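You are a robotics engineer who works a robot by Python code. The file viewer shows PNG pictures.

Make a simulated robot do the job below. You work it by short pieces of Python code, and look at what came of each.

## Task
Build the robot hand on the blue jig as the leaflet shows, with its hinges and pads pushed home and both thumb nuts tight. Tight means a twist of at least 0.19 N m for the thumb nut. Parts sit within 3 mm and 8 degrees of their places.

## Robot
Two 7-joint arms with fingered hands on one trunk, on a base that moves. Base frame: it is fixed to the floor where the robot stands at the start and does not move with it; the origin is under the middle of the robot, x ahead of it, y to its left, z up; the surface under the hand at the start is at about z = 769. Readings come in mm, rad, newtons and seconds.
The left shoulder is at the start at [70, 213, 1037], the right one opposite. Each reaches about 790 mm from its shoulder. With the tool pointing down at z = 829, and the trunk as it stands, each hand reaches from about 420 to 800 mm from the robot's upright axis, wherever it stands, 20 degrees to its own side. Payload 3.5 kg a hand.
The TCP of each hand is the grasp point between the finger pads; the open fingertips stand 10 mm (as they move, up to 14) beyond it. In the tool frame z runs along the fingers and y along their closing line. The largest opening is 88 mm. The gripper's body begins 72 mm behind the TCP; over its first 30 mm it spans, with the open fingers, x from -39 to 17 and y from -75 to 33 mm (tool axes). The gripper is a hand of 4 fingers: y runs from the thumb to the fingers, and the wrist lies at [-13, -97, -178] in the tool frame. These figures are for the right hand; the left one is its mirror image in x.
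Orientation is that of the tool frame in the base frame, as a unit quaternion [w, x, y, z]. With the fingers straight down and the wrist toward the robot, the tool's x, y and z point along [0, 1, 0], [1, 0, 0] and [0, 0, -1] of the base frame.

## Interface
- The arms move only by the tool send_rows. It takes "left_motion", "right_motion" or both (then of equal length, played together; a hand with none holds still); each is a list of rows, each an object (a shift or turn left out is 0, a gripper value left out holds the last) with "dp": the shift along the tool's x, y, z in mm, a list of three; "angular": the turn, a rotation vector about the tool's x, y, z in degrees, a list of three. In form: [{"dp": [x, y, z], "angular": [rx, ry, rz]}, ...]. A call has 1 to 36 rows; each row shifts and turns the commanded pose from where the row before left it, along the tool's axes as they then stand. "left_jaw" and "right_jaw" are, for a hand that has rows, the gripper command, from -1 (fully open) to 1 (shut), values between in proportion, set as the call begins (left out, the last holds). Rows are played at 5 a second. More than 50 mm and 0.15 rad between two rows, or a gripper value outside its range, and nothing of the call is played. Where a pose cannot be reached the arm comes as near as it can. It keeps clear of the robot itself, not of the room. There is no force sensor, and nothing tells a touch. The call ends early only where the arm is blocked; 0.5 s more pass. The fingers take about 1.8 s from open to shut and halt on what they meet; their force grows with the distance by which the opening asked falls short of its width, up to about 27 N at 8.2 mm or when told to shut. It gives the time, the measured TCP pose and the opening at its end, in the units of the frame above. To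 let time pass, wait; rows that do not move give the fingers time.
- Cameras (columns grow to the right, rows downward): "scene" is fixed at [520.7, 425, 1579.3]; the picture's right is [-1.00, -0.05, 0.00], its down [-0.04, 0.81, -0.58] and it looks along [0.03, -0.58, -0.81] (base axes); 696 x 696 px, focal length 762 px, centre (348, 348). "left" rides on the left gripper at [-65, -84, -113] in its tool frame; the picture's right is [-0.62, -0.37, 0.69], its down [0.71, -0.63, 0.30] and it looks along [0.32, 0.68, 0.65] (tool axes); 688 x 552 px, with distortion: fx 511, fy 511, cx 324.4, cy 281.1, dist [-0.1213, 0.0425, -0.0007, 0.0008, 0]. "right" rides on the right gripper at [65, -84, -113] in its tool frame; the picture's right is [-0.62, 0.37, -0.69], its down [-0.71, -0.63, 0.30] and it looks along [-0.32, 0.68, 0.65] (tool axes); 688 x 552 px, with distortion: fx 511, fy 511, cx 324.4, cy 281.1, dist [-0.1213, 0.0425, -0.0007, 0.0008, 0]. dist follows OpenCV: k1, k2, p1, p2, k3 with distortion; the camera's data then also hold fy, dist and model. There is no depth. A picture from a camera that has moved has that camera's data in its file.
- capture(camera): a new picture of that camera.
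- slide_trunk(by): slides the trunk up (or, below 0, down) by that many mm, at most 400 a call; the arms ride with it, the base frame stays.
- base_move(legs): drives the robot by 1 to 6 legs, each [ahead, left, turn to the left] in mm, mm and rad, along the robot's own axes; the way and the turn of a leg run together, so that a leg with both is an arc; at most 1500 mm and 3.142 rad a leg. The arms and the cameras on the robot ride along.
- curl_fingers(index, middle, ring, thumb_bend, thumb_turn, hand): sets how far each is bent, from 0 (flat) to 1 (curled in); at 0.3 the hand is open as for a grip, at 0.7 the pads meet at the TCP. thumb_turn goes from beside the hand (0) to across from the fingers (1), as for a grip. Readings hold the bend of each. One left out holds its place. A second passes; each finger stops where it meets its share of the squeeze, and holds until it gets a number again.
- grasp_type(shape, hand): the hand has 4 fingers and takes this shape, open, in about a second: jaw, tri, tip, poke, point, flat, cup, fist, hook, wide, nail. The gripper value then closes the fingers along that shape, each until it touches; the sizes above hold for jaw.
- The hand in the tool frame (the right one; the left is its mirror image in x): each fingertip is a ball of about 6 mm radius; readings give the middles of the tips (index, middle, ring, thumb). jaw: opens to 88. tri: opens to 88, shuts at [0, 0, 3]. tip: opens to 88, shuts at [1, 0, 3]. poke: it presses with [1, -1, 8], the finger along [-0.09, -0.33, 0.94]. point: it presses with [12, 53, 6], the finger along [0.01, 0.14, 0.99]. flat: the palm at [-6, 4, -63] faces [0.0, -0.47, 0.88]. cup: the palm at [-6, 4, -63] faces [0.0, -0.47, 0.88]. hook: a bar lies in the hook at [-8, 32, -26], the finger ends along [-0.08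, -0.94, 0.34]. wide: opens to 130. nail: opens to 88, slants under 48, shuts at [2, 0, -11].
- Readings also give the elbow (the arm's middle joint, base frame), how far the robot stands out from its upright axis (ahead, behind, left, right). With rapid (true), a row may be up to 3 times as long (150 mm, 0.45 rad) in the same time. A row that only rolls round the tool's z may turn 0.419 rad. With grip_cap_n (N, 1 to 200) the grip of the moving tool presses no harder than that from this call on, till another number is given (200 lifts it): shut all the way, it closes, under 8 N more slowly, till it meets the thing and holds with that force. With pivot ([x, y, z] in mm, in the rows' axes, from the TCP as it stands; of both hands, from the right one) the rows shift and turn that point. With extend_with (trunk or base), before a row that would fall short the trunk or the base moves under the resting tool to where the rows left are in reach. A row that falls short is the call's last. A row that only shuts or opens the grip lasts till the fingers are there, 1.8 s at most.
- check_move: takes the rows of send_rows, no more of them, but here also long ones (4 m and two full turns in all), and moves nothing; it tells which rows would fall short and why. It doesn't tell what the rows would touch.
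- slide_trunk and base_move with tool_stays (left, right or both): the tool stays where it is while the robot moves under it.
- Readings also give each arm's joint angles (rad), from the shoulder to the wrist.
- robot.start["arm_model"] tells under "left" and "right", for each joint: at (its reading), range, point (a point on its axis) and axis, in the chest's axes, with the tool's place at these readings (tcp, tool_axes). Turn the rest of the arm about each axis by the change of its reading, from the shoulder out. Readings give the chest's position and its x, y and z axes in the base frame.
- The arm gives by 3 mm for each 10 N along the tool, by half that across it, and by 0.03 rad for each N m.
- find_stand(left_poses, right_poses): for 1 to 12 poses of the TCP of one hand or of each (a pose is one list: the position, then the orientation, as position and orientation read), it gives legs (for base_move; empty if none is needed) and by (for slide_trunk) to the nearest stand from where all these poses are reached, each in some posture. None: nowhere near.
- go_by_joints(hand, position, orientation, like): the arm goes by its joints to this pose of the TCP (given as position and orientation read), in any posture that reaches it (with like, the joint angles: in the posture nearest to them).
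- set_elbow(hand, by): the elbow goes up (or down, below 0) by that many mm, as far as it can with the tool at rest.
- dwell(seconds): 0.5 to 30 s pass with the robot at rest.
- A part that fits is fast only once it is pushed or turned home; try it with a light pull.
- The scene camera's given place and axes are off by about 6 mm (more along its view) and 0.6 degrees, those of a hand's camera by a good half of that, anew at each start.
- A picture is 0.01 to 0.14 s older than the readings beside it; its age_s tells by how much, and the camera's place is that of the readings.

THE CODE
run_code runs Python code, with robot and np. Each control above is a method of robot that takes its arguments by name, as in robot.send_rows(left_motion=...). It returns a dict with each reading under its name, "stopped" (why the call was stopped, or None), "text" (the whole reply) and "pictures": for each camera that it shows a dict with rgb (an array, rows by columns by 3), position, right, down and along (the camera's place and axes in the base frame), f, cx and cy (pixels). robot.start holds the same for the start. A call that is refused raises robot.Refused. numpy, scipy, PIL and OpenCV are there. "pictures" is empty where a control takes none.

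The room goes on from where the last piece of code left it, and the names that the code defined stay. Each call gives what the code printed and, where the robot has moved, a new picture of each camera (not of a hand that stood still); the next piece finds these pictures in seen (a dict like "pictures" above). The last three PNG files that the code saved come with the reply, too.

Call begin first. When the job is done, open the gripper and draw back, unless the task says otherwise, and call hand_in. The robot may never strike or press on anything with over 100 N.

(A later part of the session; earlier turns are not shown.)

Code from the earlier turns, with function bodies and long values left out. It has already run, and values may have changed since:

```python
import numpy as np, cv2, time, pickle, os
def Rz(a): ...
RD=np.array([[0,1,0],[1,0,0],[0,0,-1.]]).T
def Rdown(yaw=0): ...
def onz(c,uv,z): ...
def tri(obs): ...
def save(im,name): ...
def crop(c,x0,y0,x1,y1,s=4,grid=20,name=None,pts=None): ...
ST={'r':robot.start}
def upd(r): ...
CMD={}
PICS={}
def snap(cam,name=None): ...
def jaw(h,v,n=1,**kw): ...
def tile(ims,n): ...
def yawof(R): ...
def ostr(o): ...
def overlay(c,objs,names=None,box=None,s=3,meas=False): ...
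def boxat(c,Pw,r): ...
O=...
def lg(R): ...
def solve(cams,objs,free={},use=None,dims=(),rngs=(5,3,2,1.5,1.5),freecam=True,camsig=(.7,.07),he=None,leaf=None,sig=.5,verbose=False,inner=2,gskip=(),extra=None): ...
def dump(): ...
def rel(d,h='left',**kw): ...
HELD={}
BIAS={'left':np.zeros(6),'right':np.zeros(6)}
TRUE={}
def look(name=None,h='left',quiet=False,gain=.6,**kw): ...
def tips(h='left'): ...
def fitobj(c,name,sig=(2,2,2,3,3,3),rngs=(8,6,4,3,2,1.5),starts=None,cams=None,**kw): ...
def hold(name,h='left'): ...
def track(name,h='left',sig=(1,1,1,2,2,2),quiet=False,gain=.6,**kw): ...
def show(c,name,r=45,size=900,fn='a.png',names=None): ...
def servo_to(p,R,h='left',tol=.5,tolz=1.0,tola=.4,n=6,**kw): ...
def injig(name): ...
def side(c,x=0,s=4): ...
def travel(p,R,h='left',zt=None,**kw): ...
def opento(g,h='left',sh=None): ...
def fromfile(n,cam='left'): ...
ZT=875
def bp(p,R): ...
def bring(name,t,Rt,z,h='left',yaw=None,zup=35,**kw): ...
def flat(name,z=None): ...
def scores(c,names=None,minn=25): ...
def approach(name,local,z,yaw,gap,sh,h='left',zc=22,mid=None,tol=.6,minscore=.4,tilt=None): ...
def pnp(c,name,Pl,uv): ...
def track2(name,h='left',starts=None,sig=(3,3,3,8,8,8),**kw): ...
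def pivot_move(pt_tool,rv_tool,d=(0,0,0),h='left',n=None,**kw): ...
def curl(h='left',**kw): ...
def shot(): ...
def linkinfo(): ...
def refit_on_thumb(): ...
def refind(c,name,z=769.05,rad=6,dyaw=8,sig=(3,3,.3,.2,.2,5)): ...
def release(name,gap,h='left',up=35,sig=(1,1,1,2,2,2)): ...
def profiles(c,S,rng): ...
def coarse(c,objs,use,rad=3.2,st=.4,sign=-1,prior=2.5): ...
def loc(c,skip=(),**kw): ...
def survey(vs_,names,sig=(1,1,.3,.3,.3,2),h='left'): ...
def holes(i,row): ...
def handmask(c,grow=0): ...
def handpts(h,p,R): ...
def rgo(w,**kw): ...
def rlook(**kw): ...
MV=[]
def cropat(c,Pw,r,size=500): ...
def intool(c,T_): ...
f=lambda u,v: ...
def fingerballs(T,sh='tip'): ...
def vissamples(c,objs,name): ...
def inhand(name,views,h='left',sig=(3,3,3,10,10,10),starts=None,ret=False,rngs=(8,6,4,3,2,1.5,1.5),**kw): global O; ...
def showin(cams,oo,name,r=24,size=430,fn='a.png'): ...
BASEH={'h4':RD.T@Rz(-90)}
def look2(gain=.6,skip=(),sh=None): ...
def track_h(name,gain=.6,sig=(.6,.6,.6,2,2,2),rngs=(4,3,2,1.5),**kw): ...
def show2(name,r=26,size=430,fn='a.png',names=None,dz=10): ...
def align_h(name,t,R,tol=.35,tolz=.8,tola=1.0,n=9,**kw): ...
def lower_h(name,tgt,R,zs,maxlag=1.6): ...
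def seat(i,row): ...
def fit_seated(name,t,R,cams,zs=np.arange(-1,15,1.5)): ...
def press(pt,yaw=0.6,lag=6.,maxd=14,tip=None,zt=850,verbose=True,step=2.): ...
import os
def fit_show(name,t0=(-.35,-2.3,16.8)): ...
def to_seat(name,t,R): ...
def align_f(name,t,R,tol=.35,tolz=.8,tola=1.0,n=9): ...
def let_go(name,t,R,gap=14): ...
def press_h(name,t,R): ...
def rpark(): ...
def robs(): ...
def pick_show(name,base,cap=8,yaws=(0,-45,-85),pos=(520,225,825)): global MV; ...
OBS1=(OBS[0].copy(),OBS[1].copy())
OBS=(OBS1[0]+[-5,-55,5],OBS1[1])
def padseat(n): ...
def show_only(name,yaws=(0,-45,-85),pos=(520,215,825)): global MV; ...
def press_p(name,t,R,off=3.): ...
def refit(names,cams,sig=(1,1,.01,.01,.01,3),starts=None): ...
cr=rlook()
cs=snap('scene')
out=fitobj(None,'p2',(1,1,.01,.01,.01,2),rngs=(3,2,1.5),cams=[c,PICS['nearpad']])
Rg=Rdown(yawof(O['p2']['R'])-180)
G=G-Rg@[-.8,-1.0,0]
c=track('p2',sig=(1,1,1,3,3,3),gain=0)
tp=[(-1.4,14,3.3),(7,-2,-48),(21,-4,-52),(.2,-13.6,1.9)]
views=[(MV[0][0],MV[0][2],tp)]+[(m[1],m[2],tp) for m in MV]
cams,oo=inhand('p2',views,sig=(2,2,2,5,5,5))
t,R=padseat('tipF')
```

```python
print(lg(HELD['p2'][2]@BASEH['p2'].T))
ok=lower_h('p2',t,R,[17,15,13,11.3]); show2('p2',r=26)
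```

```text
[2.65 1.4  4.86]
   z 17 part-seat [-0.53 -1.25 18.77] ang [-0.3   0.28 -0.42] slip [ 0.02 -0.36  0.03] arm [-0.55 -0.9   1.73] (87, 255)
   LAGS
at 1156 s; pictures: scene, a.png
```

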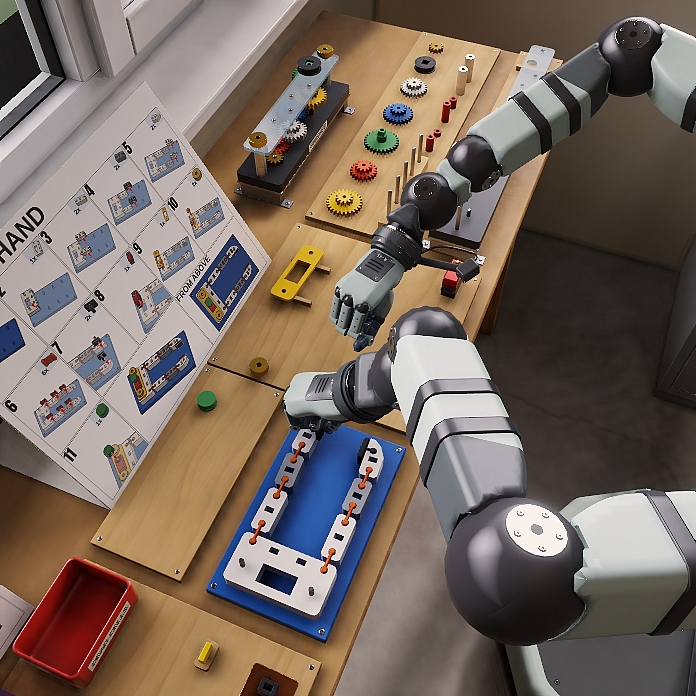

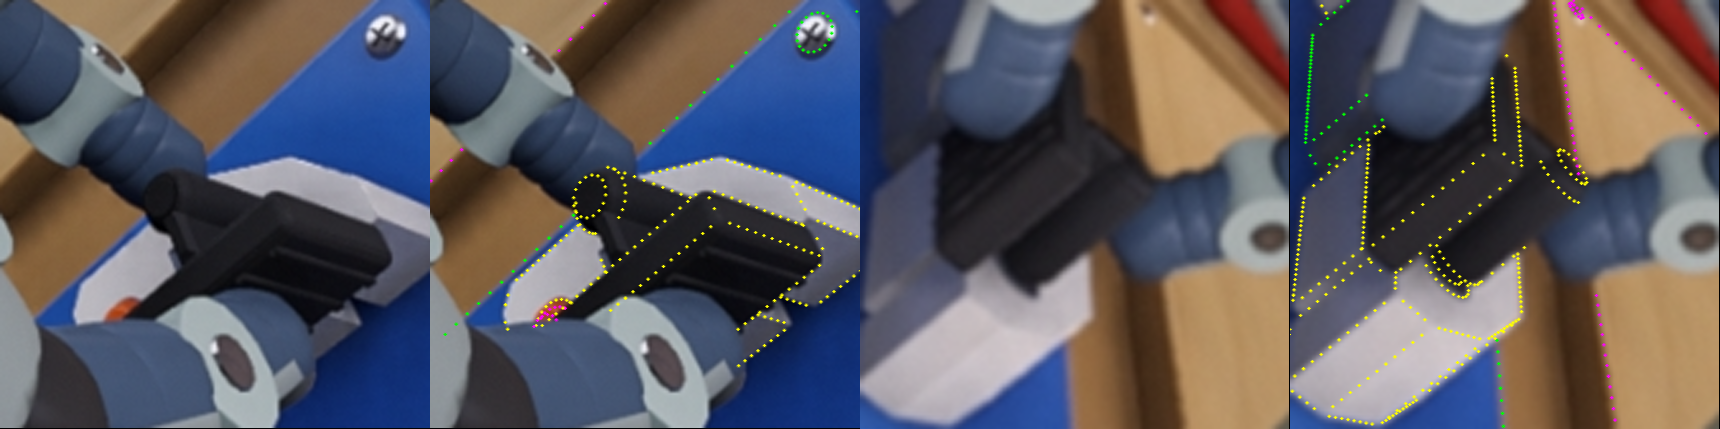

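```python
rel((0,0,2.5),step=3); track_h('p2',gain=.7)
align_h('p2',t+[0,0,20.3],R); print(BIAS['left'],TRUE['left'][0]-CMD['left'][0]); 
BIAS['left'][:3]=.5*BIAS['left'][:3]+.5*(TRUE['left'][0]-CMD['left'][0])
ok=lower_h('p2',t,R,[17,15,13,11.3]); show2('p2',r=26)
```

```text
p2 err [ 0.24 -0.25 -0.03] [-0.53  0.42 -0.61] tries 1 in hand [-1.16  5.15 18.  ] (97, 256)
[ 4.59  2.83 -1.58  0.32 -0.38 -0.14] [ 4.67  2.77 -1.59]
   z 17 part-seat [-0.16  0.57 16.13] ang [-2.09  0.86  0.25] slip [ 0.14 -0.62 -0.25] arm [-0.29  1.17 -0.62] (62, 252)
   z 15 part-seat [-0.76  0.15 14.06] ang [-2.02  0.4  -0.13] slip [-0.26 -0.42 -0.38] arm [-0.49  0.54 -0.55] (82, 231)
   z 13 part-seat [-0.73  0.15 12.01] ang [-2.06  0.53 -0.17] slip [-0.32 -0.41 -0.39] arm [-0.39  0.53 -0.6 ] (77, 230)
   z 11.3 part-seat [-0.76  0.05 11.26] ang [-1.85  0.66 -0.21] slip [-0.38 -0.37 -0.38] arm [-0.37  0.39  0.34] (75, 230)
at 1159 s; pictures: scene, left, a.png
```

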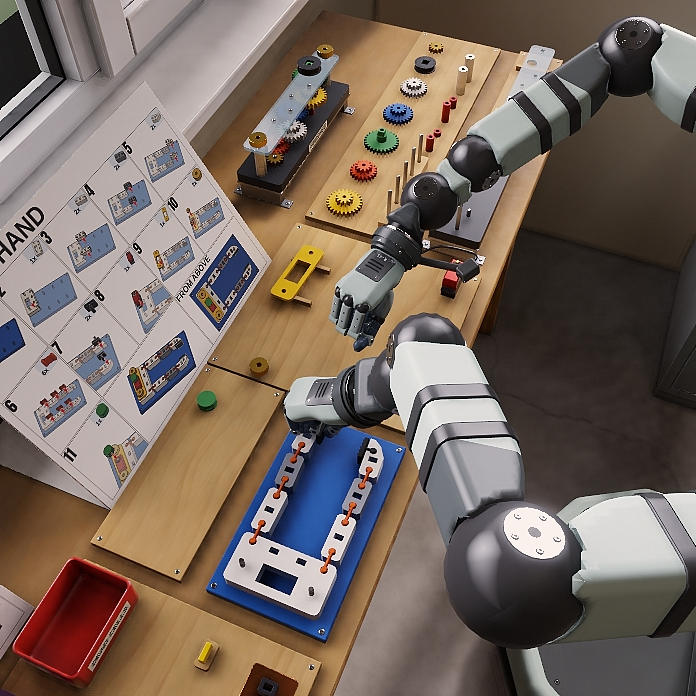

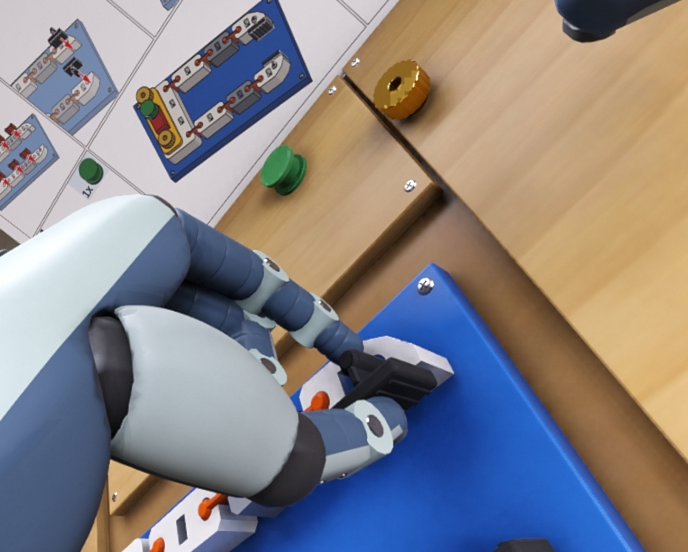

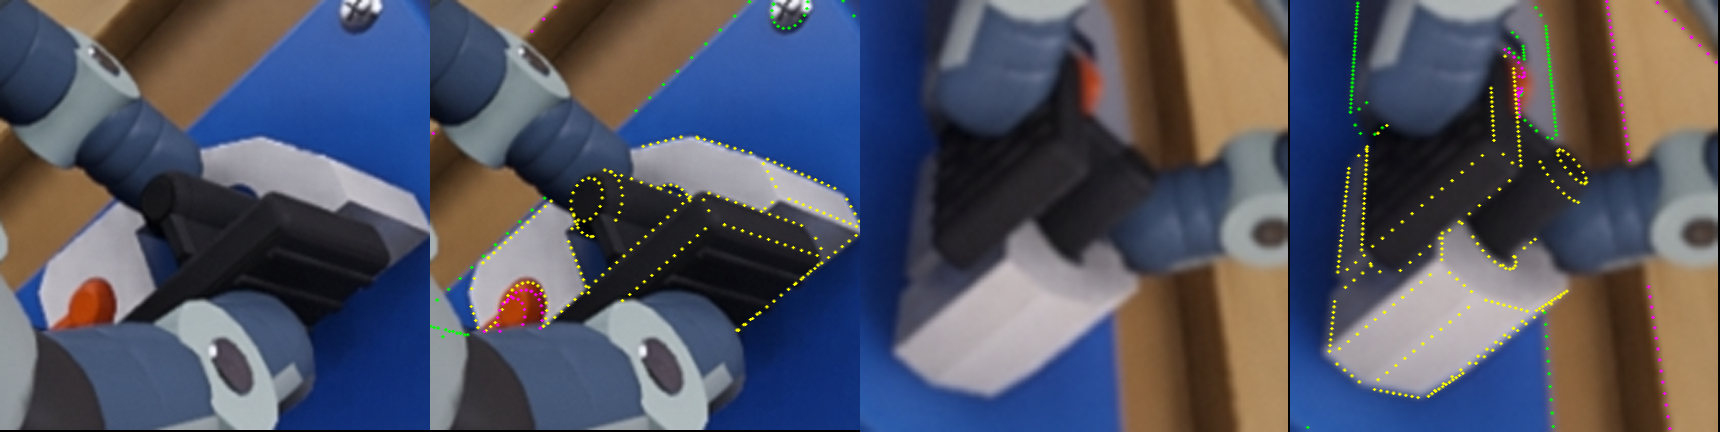

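```python
z=let_go('p2',t,R,gap=27); os.replace('a.png','c.png')
if z<1: press_p('p2',t,R,1.5); dump()
```

```text
p2 above seat [-0.24  0.37 -0.69] [-0.5   1.04 -0.85] (88, 263)
   p2 above seat [-0.33  0.33 -0.77] [-0.99  1.15 -0.3 ] (94, 274)
  at [561.33 172.56 805.31] err [0.08 0.41 0.33] [-0.1  -0.06  0.17] tries 2 n (900, 0.28)
   depth 0 arm gives [0.61 0.17 0.43] tip-pt [-1.88 -0.17  7.33]
   depth 2.0 arm gives [-0.09 -0.37  0.69] tip-pt [-4.18 -1.03  6.19]
   depth 4.0 arm gives [ 0.22 -0.97  2.83] tip-pt [-2.26 -1.21  5.13]
   depth 6.0 arm gives [ 1.17 -1.5   5.27] tip-pt [-1.31 -1.74  5.57]
   depth 8.0 arm gives [ 0.17 -1.28  7.18] tip-pt [-2.3  -1.53  5.48]
   p2 above seat [ 0.2   0.1  -0.07] [-0.74  1.57  1.59] (107, 289)
at 1174 s; pictures: scene, left, c.png, a.png, b.png
```

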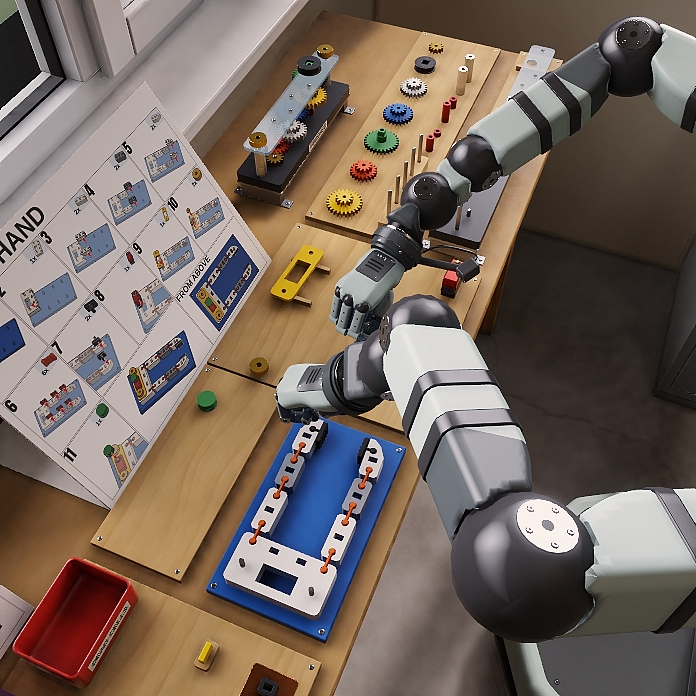

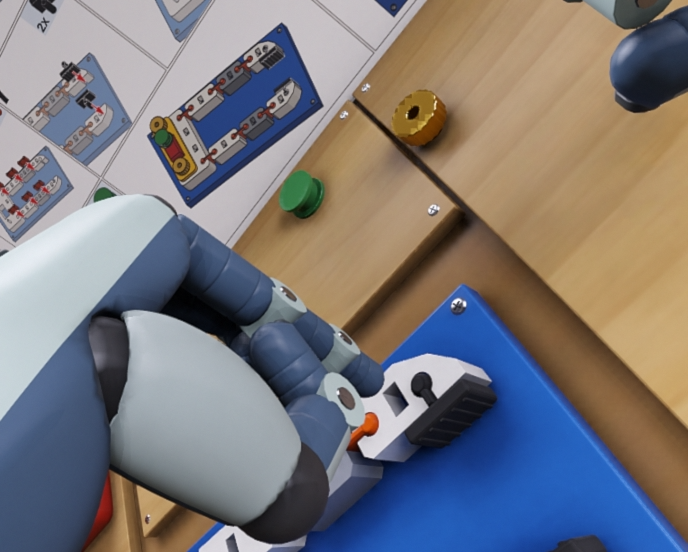

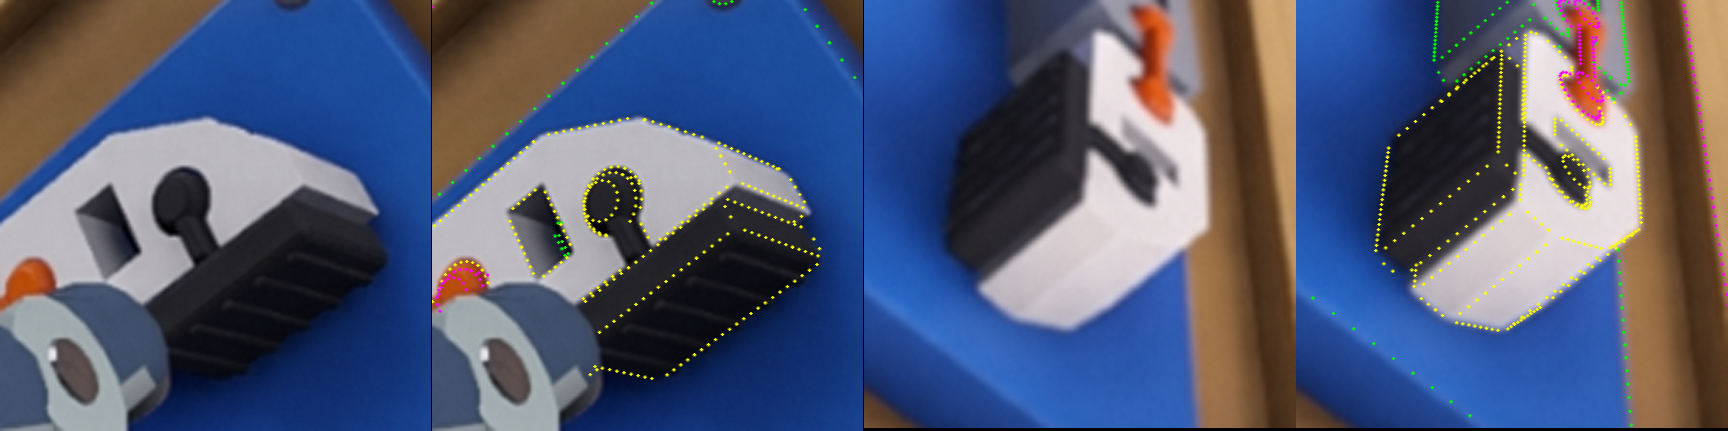

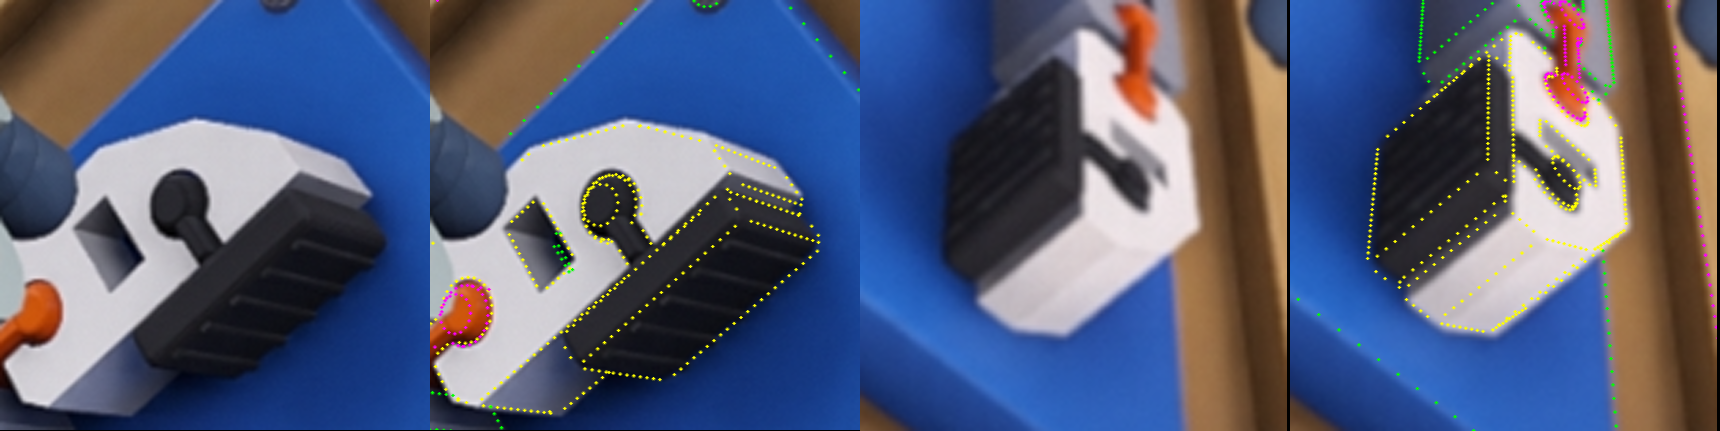

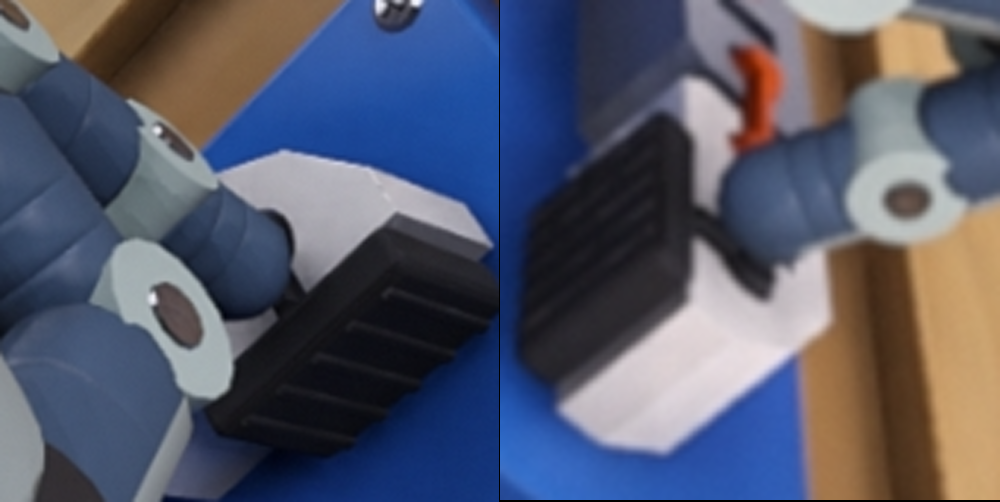

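```python
VS=[]
for (x,y,z,yw) in [(560,190,835,0),(500,190,835,0),(520,230,835,-60),(545,300,838,-60),(530,345,838,0),(500,330,838,40)]:
    travel([x,y,z],Rdown(yw),zt=838,yaw=yw); VS.append(look(quiet=True))
NAMES=['palm','w1','w2','g1','g2','tipF','tipN','h1','h2','h3','h4','h5','h6','p1','p2']
def resurvey(VS,names=NAMES):
    fr={n:np.array([1,1,1,.01,.01,2.] if O[n]['kind'] in('hinge','pad') else [1,1,.01,.01,.01,2.]) for n in names}
    objs={k:dict(v) for k,v in O.items() if k not in HELD}
    out=solve(VS,objs,fr,rngs=(3,2,1.5,1.5))
    for n in names: O[n]=objs[n]; p_,a_=injig(n); print('%6s'%n,p_.round(2),round(float(a_[2]),1),out['st'].get(n))
resurvey(VS); dump()
save(tile([v['rgb'] for v in VS],3),'a.png')
```

```text
palm [-0.04  0.11  0.15] 0.2 (1466, 0.1)
    w1 [ 40.89 -42.02   0.15] -0.1 (605, 0.16)
    w2 [40.94 41.91  0.15] 179.2 (913, 0.11)
    g1 [94.13 41.94  0.15] -178.0 (702, 0.12)
    g2 [ 93.97 -42.2    0.15] 179.2 (706, 0.17)
  tipF [143.02  42.35   0.15] 1.2 (758, 0.11)
  tipN [143.2  -41.82   0.15] 3.4 (722, 0.16)
    h1 [117.91  41.86  -0.44] -1.1 (210, 0.59)
    h2 [ 12.43 -42.24  -0.33] 0.3 (248, 0.59)
    h3 [69.79 41.58  0.17] 0.1 (194, 0.67)
    h4 [12.02 41.64 -0.27] -0.1 (217, 0.55)
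    h5 [118.41 -42.13  -0.46] -0.5 (216, 0.4)
    h6 [ 70.36 -42.28  -0.35] -0.2 (229, 0.56)
    p1 [153.92 -37.07  -0.14] 91.8 (279, 0.29)
    p2 [153.81  39.51  -0.14] -89.1 (484, 0.34)
at 1185 s; pictures: scene, left
```

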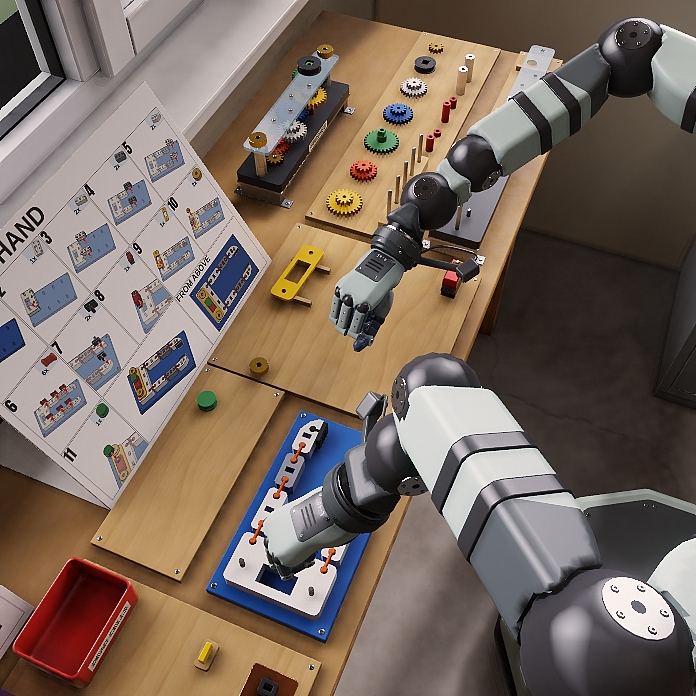

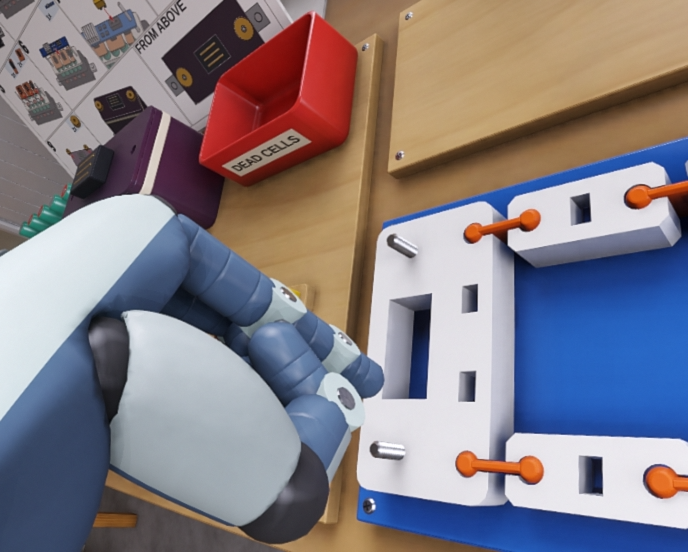

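```python
for n in ['h1','h3','h4','h5','h6','h2']:
    o=O[n]; O[n]=dict(o,t=np.r_[o['t'][:2],O['jig']['t'][2]-.4])
    out=fitobj(None,n,(1,1,2,.01,.01,2),rngs=(2,1.5,1.5),cams=VS,starts=[[0,0,z,0,0,0] for z in (-.5,0,.5,1)]); print(n,injig(n)[0],out['score'])
ims=[]
for n in ['h1','h3','h4']:
  for k in (0,2,3,5):
    c_=VS[k]; b=boxat(c_,O[n]['t']+[0,0,19],20)
    if 0<b[0] and b[2]<688 and b[1]>0 and b[3]<552: ims.append(overlay(c_,O,[n],b,400/(b[2]-b[0])))
save(tile(ims,4),'a.png')
```

```text
h1 [118.    41.8   -0.43] (112, 316)
h3 [69.67 41.2  -0.44] (115, 309)
h4 [12.2  41.45  1.01] (110, 336)
h5 [118.44 -42.11  -0.61] (127, 322)
h6 [ 70.41 -42.26  -0.45] (115, 310)
h2 [ 12.44 -42.23  -0.32] (114, 332)
at 1185 s; pictures: a.png
```

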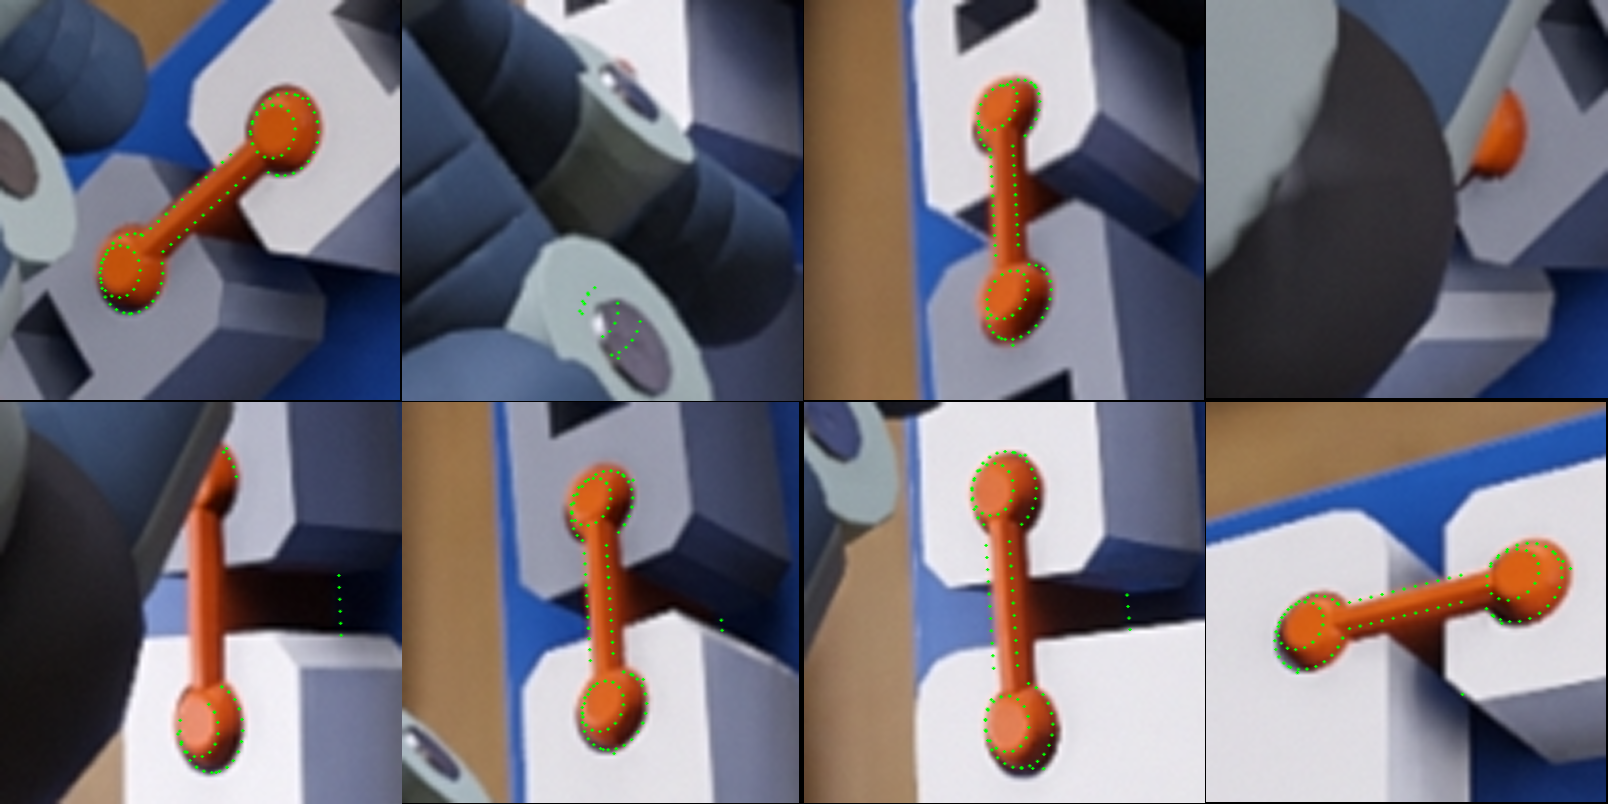

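```python
for n,(i,row) in dict(h4=(0,1),h3=(1,1),h1=(2,1),h2=(0,-1),h6=(1,-1),h5=(2,-1)).items():
    t_,R_=seat(i,row); O[n]=dict(O[n],t=t_-[0,0,.5],R=R_,wt=.2)
rel((0,0,ZT-CMD['left'][0][2]),step=15); rpark()
opento(54,'left','tip'); print(tips(),ST['r']['left_finger_gap'])
SV=[]
travel([560,0,ZT],Rdown(-50),yaw=-50); look(quiet=True)
for (x,y,z,yw) in [(520,-100,ZT,-10),(500,-100,ZT,-50),(490,-100,ZT,-90),(487,-110,850,-90)]:
    travel([x,y,z],Rdown(yw),yaw=yw); SV.append(look(quiet=True,skip=['servo']))
out=fitobj(None,'servo',(2,2,2,.01,.01,3),cams=SV); print(ostr(O['servo']),out['score'])
ims=[]
for c_ in SV:
    b=boxat(c_,O['servo']['t']+[0,0,20],40); ims+=[crop(c_,*b,420/(b[2]-b[0]),grid=0),overlay(c_,O,['servo'],b,420/(b[2]-b[0]))]
save(tile(ims,4),'a.png')
```

```text
[[ -0.3  33.2   3.1]
 [  8.   -3.1 -40. ]
 [ 20.8  -6.5 -46.3]
 [  0.4 -33.2   2.6]] 54.2
[ 486.88 -125.64  770.54] yaw 179.88 tilt [ 0. -0.] (1055, 1732)
at 1205 s; pictures: scene, right, left, a.png
```

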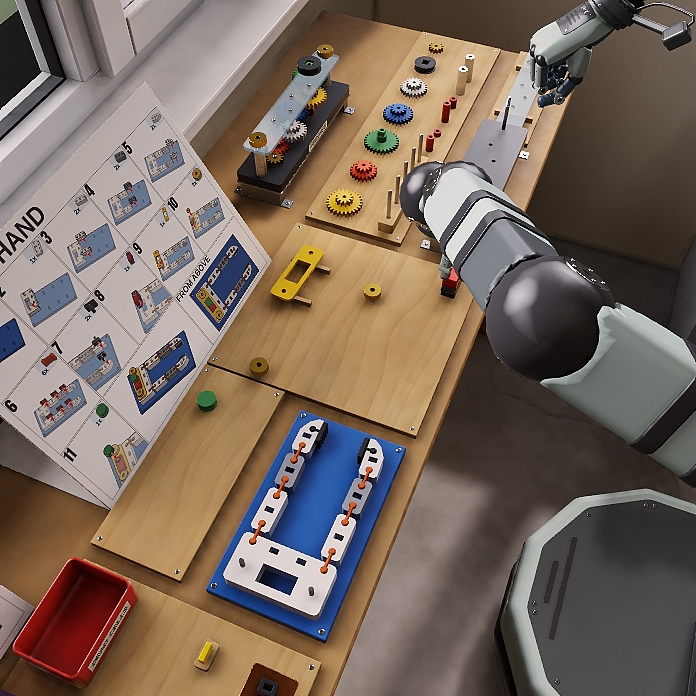

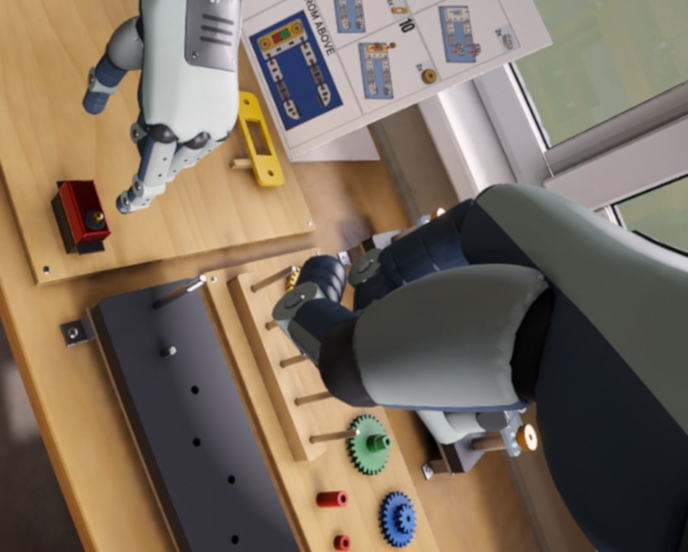

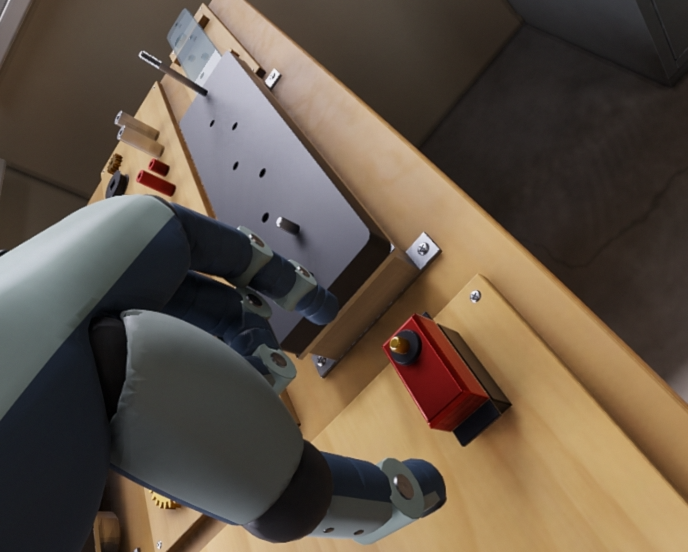

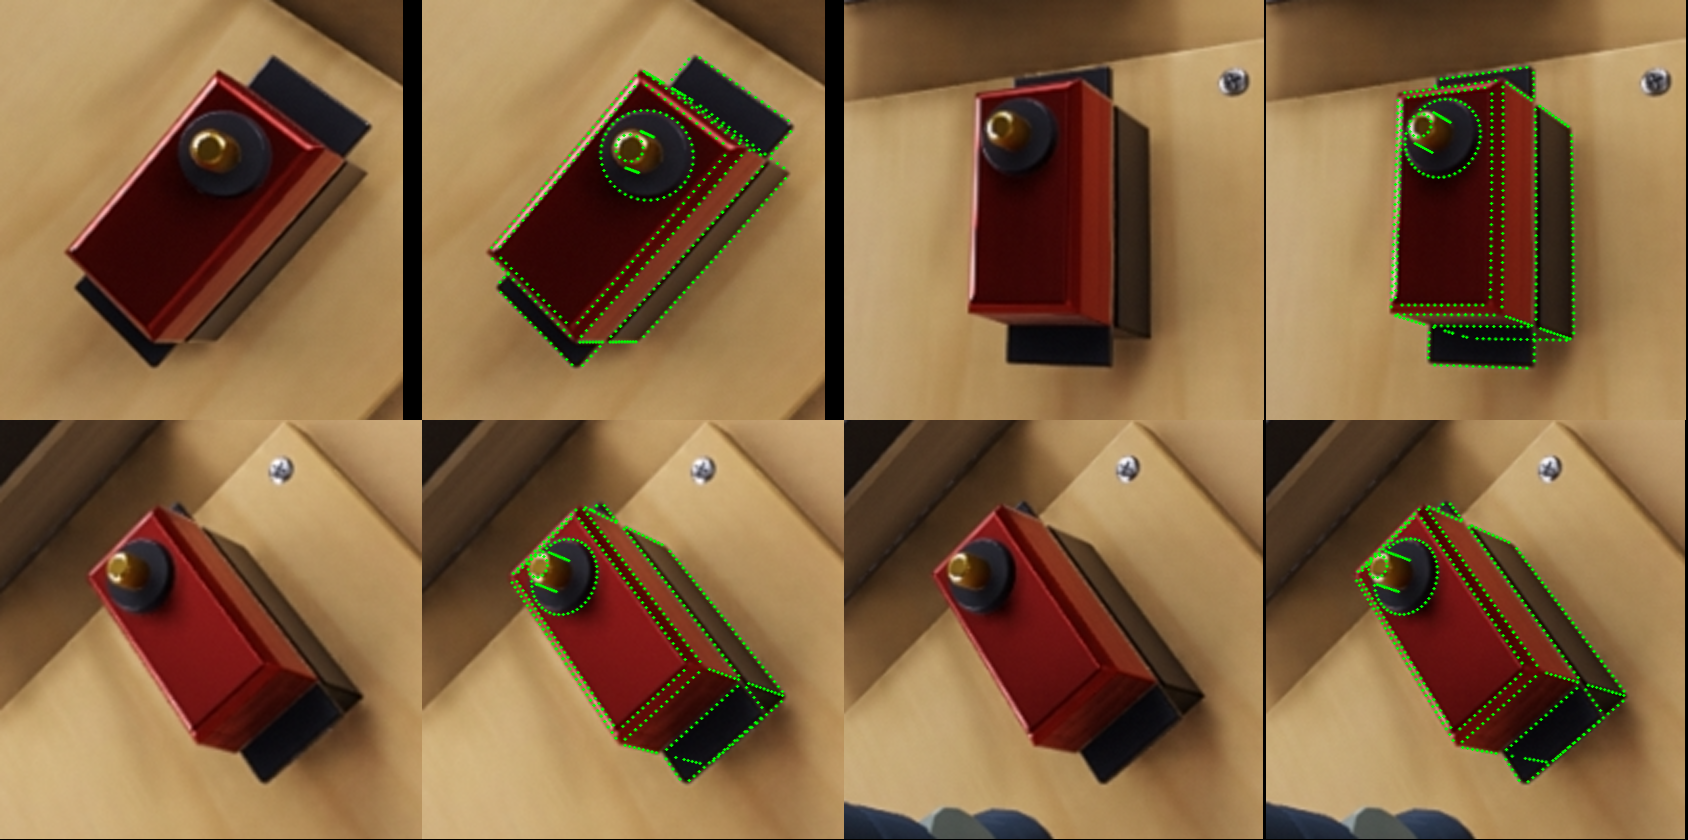

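```python
Rg=Rdown(yawof(O['servo']['R'])+90-360); print(yawof(Rg@RD.T))
G=O['servo']['t'].copy(); G[2]=800.7; G=G-Rg@[0,0,0]
servo_to(G+[0,0,25],Rg,tol=.8,step=8); cr=snap('right'); c=servo_to(G,Rg,tol=.45,tolz=.7,step=5)
show(c,'servo',r=50,size=600); save(crop(snap('right'),20,120,260,340,4),'b.png')
```

```text
-90.12152585145282
  at [ 486.25 -126.11  826.18] err [-0.63 -0.47  0.48] [ 0.06 -0.21 -0.  ] tries 2 n (72, 0.17)
  at [ 486.75 -125.32  800.85] err [-0.13  0.32  0.15] [-0.01 -0.21  0.07] tries 5 n (74, 0.28)
at 1211 s; pictures: scene, left, a.png, b.png
```

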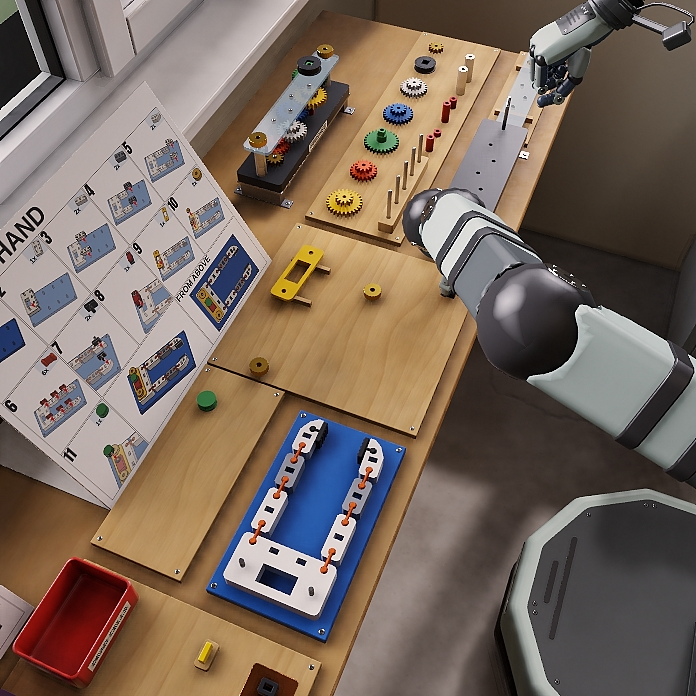

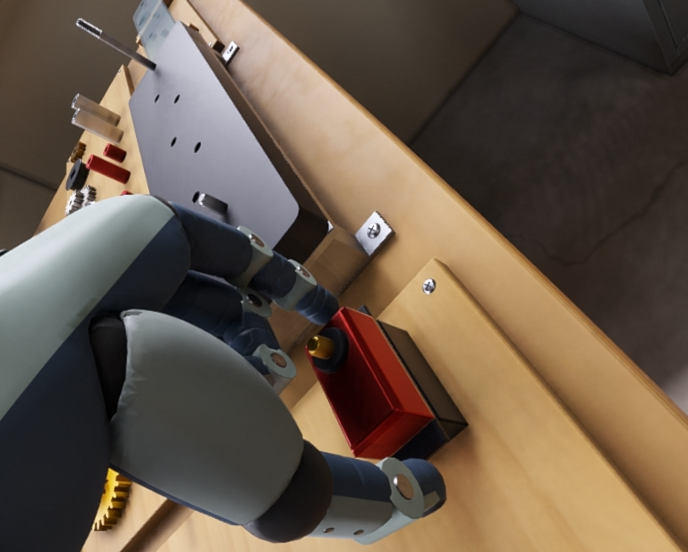

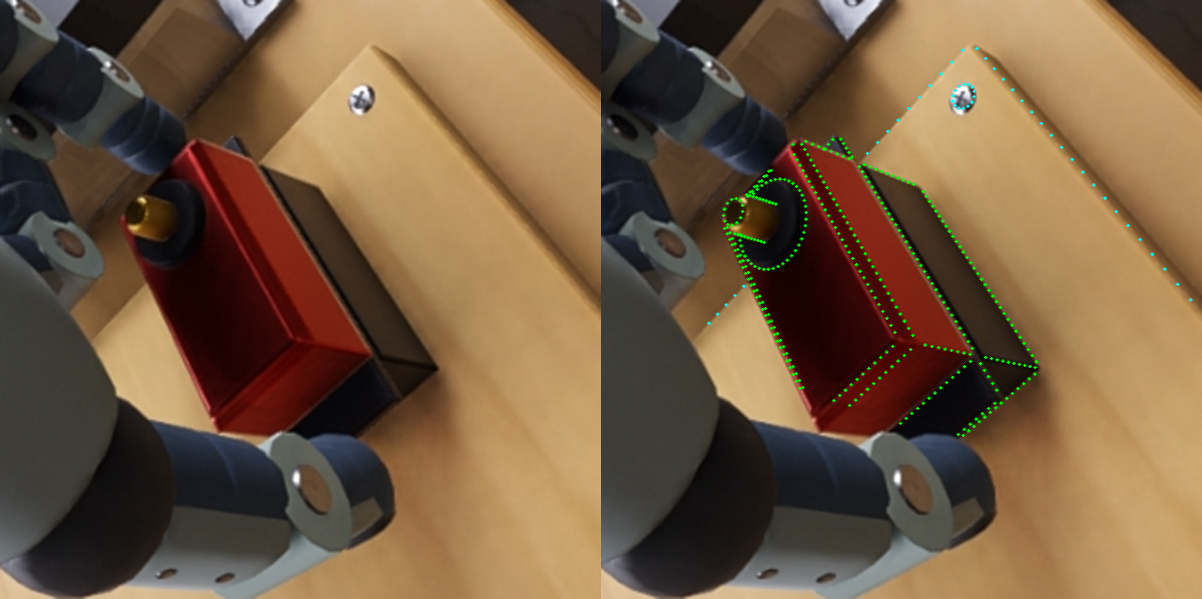

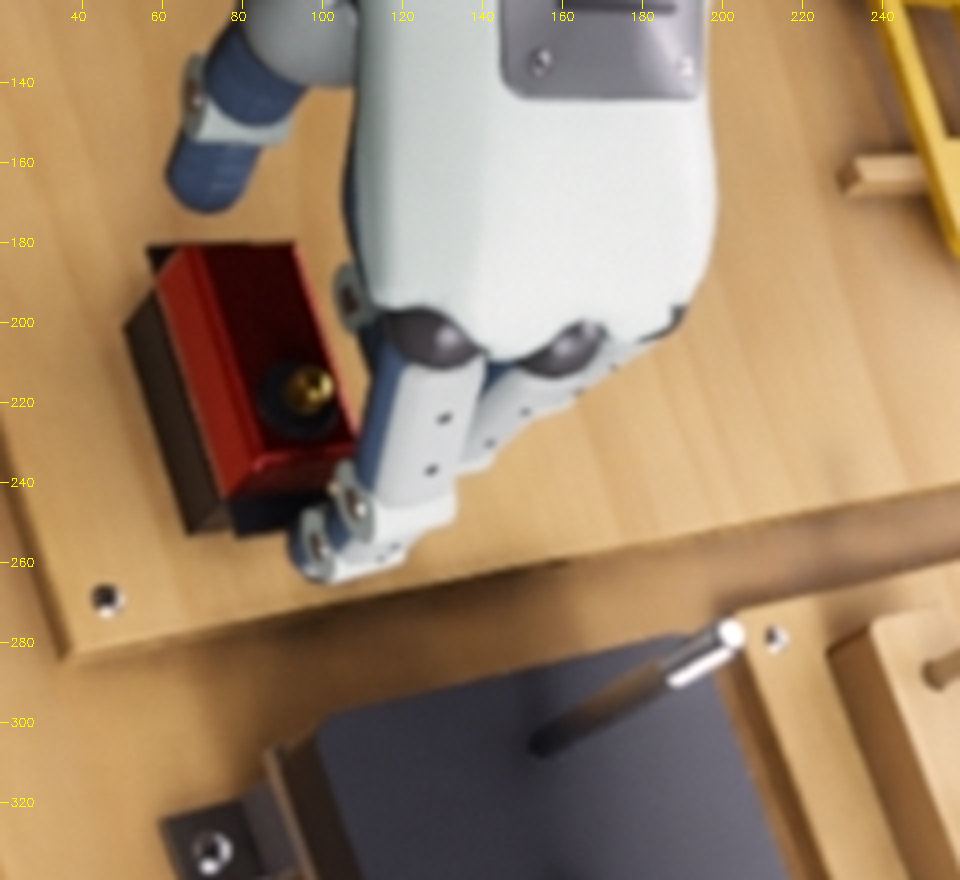

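```python
print({k:v.get('wt') for k,v in O.items() if 'wt' in v}); O['servo']['wt']=1
c=look(quiet=True,gain=0); print(TRUE['left'][0]-G)
jaw('left',1,grip_cap_n=14); print('gap',ST['r']['left_finger_gap'],tips().tolist())
hold('servo'); BASEH['servo']=RD.T@Rz(-90)
c0=track('servo',sig=(2,2,.5,3,3,4),starts=[np.zeros(6),[0,1.5,0,0,0,0],[0,-1.5,0,0,0,0]],gain=0)
rel((0,0,6),step=3); c=track('servo',sig=(1,1,1,3,3,3),gain=0); print(lg(HELD['servo'][2]@BASEH['servo'].T),tips().tolist())
upd(robot.dwell(seconds=2)); c=track('servo',sig=(1,1,1,3,3,3),gain=0)
show(c,'servo',r=50,size=600)
```

```text
{'h5': 0.2, 'h6': 0.2, 'h4': 0.2, 'h3': 0.2, 'h2': 0.2, 'h1': 0.2, 'servo': 0.3}
[-0.13  0.37  0.07]
gap 35.9 [[0.1, 22.0, 3.4], [8.3, -3.0, -40.9], [21.0, -6.2, -47.8], [0.0, -24.7, 1.5]]
   servo [ 487.13 -124.47  770.95] yaw 179.97 tilt [-0.44 -0.04] | in hand [ 0.34 -1.11 29.95] slip [0.31 1.47 0.28] [-0.49 -0.07  0.09] | fit (246, 0.41) (150, 286) cam (73, 0.11) t-c [ 3.54  3.33 -2.03]
   servo [ 488.32 -125.74  777.39] yaw -178.99 tilt [-0.46 -0.91] | in hand [ 1.01 -0.94 29.48] slip [ 0.66 -0.17  0.47] [-0.02 -0.85  1.06] | fit (260, 0.33) (161, 290) cam (73, 0.13) t-c [ 4.07  2.24 -2.07]
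[-0.48  0.72 -1.08] [[0.9, 22.3, 2.6], [6.9, -2.6, -47.1], [21.1, -6.1, -52.7], [0.9, -24.3, 2.5]]
   servo [ 488.74 -125.46  777.87] yaw 179.70 tilt [-0.12 -1.45] | in hand [ 1.61 -1.25 29.07] slip [0.61 0.31 0.42] [ 0.36 -0.55 -1.3 ] | fit (257, 0.29) (165, 288) cam (72, 0.16) t-c [ 3.88  2.2  -2.01]
at 1215 s; pictures: scene, left, a.png
```

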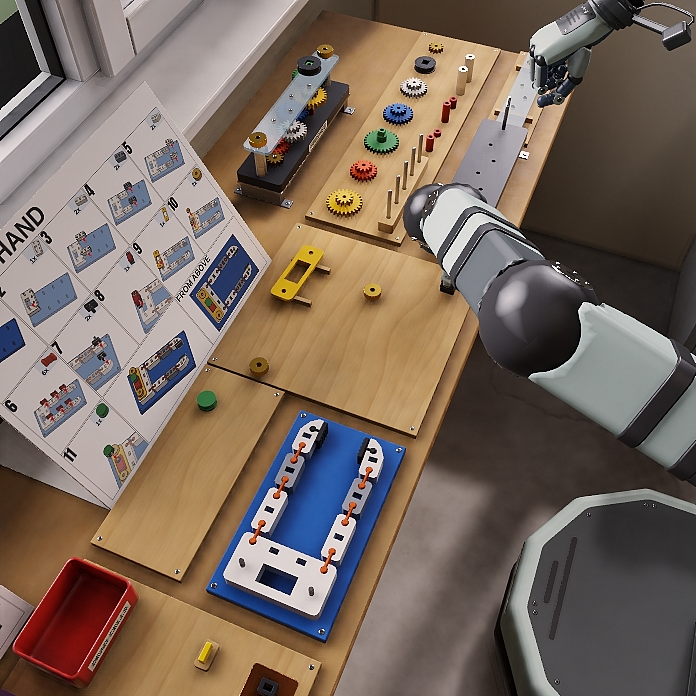

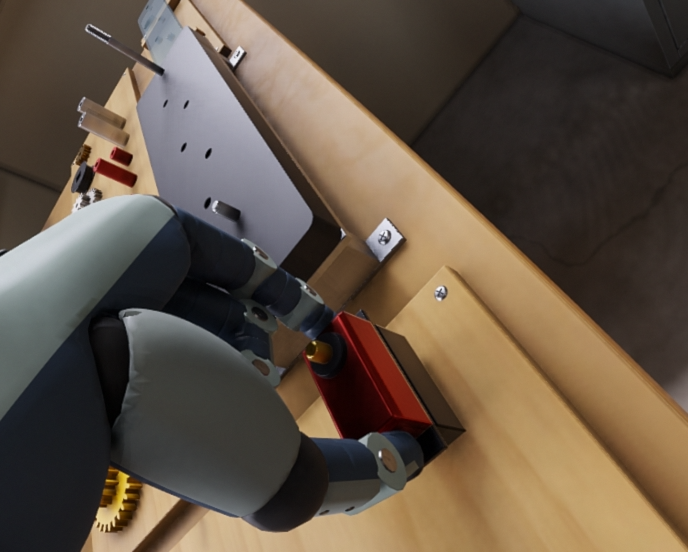

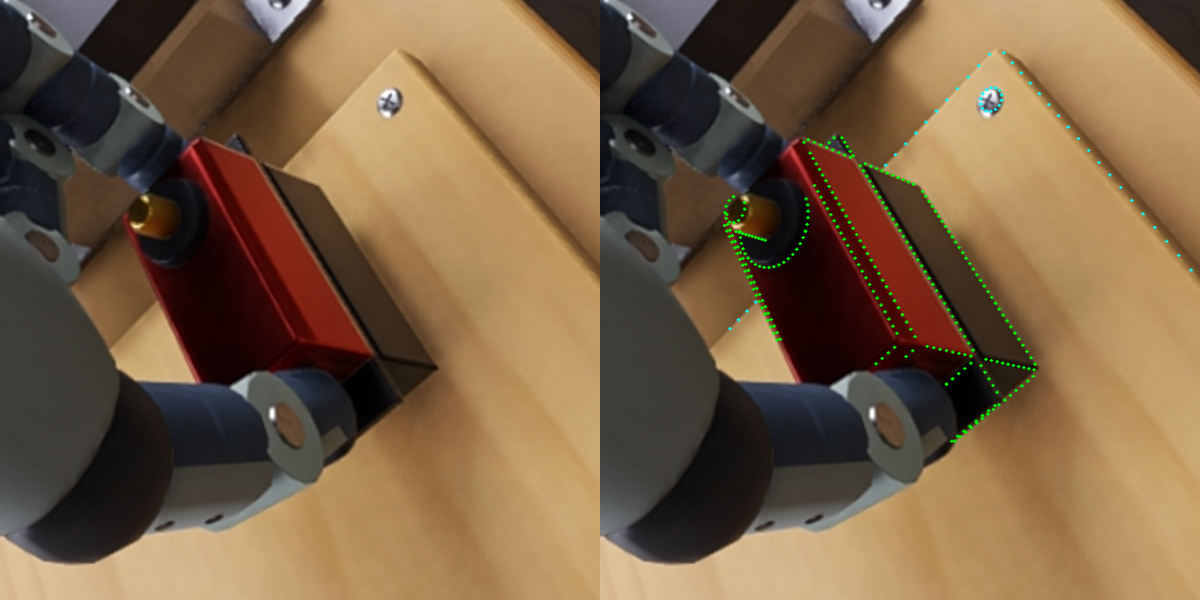

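```python
for i in range(4):
    upd(robot.dwell(seconds=1.5)); c=track('servo',sig=(1,1,1,3,3,3),gain=0,quiet=True); print(HELD['servo'][1],lg(HELD['servo'][2]@BASEH['servo'].T),tips()[[0,3]].tolist())
```

```text
[ 1.55 -1.31 28.89] [-0.52  1.34  0.46] [[1.6, 22.8, 2.9], [1.2, -24.0, 1.6]]
[ 1.54 -1.32 28.86] [-0.54  1.36  0.46] [[1.6, 22.8, 2.9], [1.2, -24.0, 1.6]]
[ 1.53 -1.32 28.83] [-0.59  1.36  0.51] [[1.6, 22.8, 2.9], [1.2, -24.0, 1.6]]
[ 1.52 -1.33 28.8 ] [-0.59  1.37  0.5 ] [[1.6, 22.8, 2.9], [1.2, -24.0, 1.6]]
at 1221 s; pictures: scene
```

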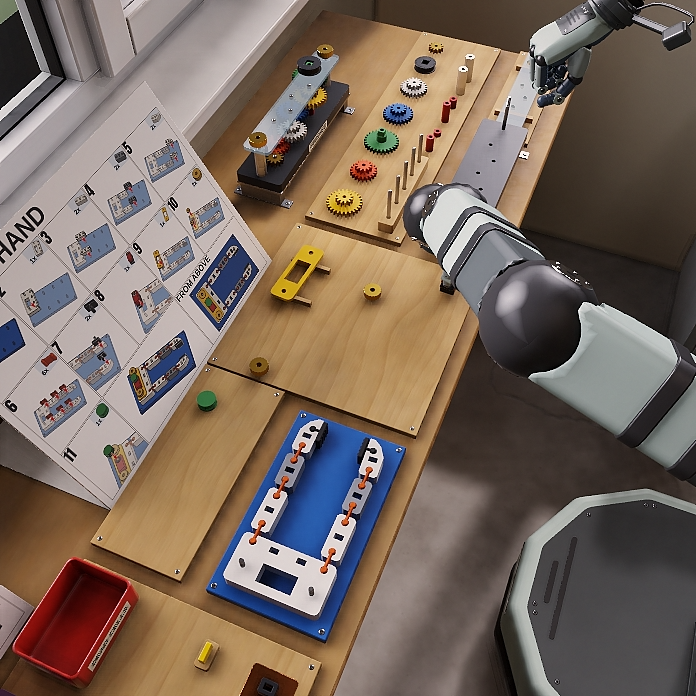

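```python
OBS2=OBS; OBS=OBS1
rel((0,0,ZT-CMD['left'][0][2]),step=10)
travel([510,-20,ZT],Rdown(-70),yaw=-70,step=15)
show_only('servo',yaws=(0,-45),pos=(522,250,848))
tp=[(1.6,22.8,2.9),(7,-2,-48),(21,-4,-52),(1.2,-24,1.6)]
views=[(m[0],m[2],tp) for m in MV]+[(m[1],m[2],tp) for m in MV]
cams,oo=inhand('servo',views,sig=(2,2,2,5,5,5)); showin(cams,oo,'servo',r=42); print(tips()[[0,3]].tolist())
```

```text
gap 33.6
  in hand [ 1.29 -0.97 28.74] rot [-0.31  0.81 -0.17] (509, 1379) sd [0.04 0.06 0.04 0.12 0.1  0.12]
[[1.6, 22.8, 2.9], [1.2, -24.0, 1.6]]
at 1240 s; pictures: scene, right, left, a.png
```

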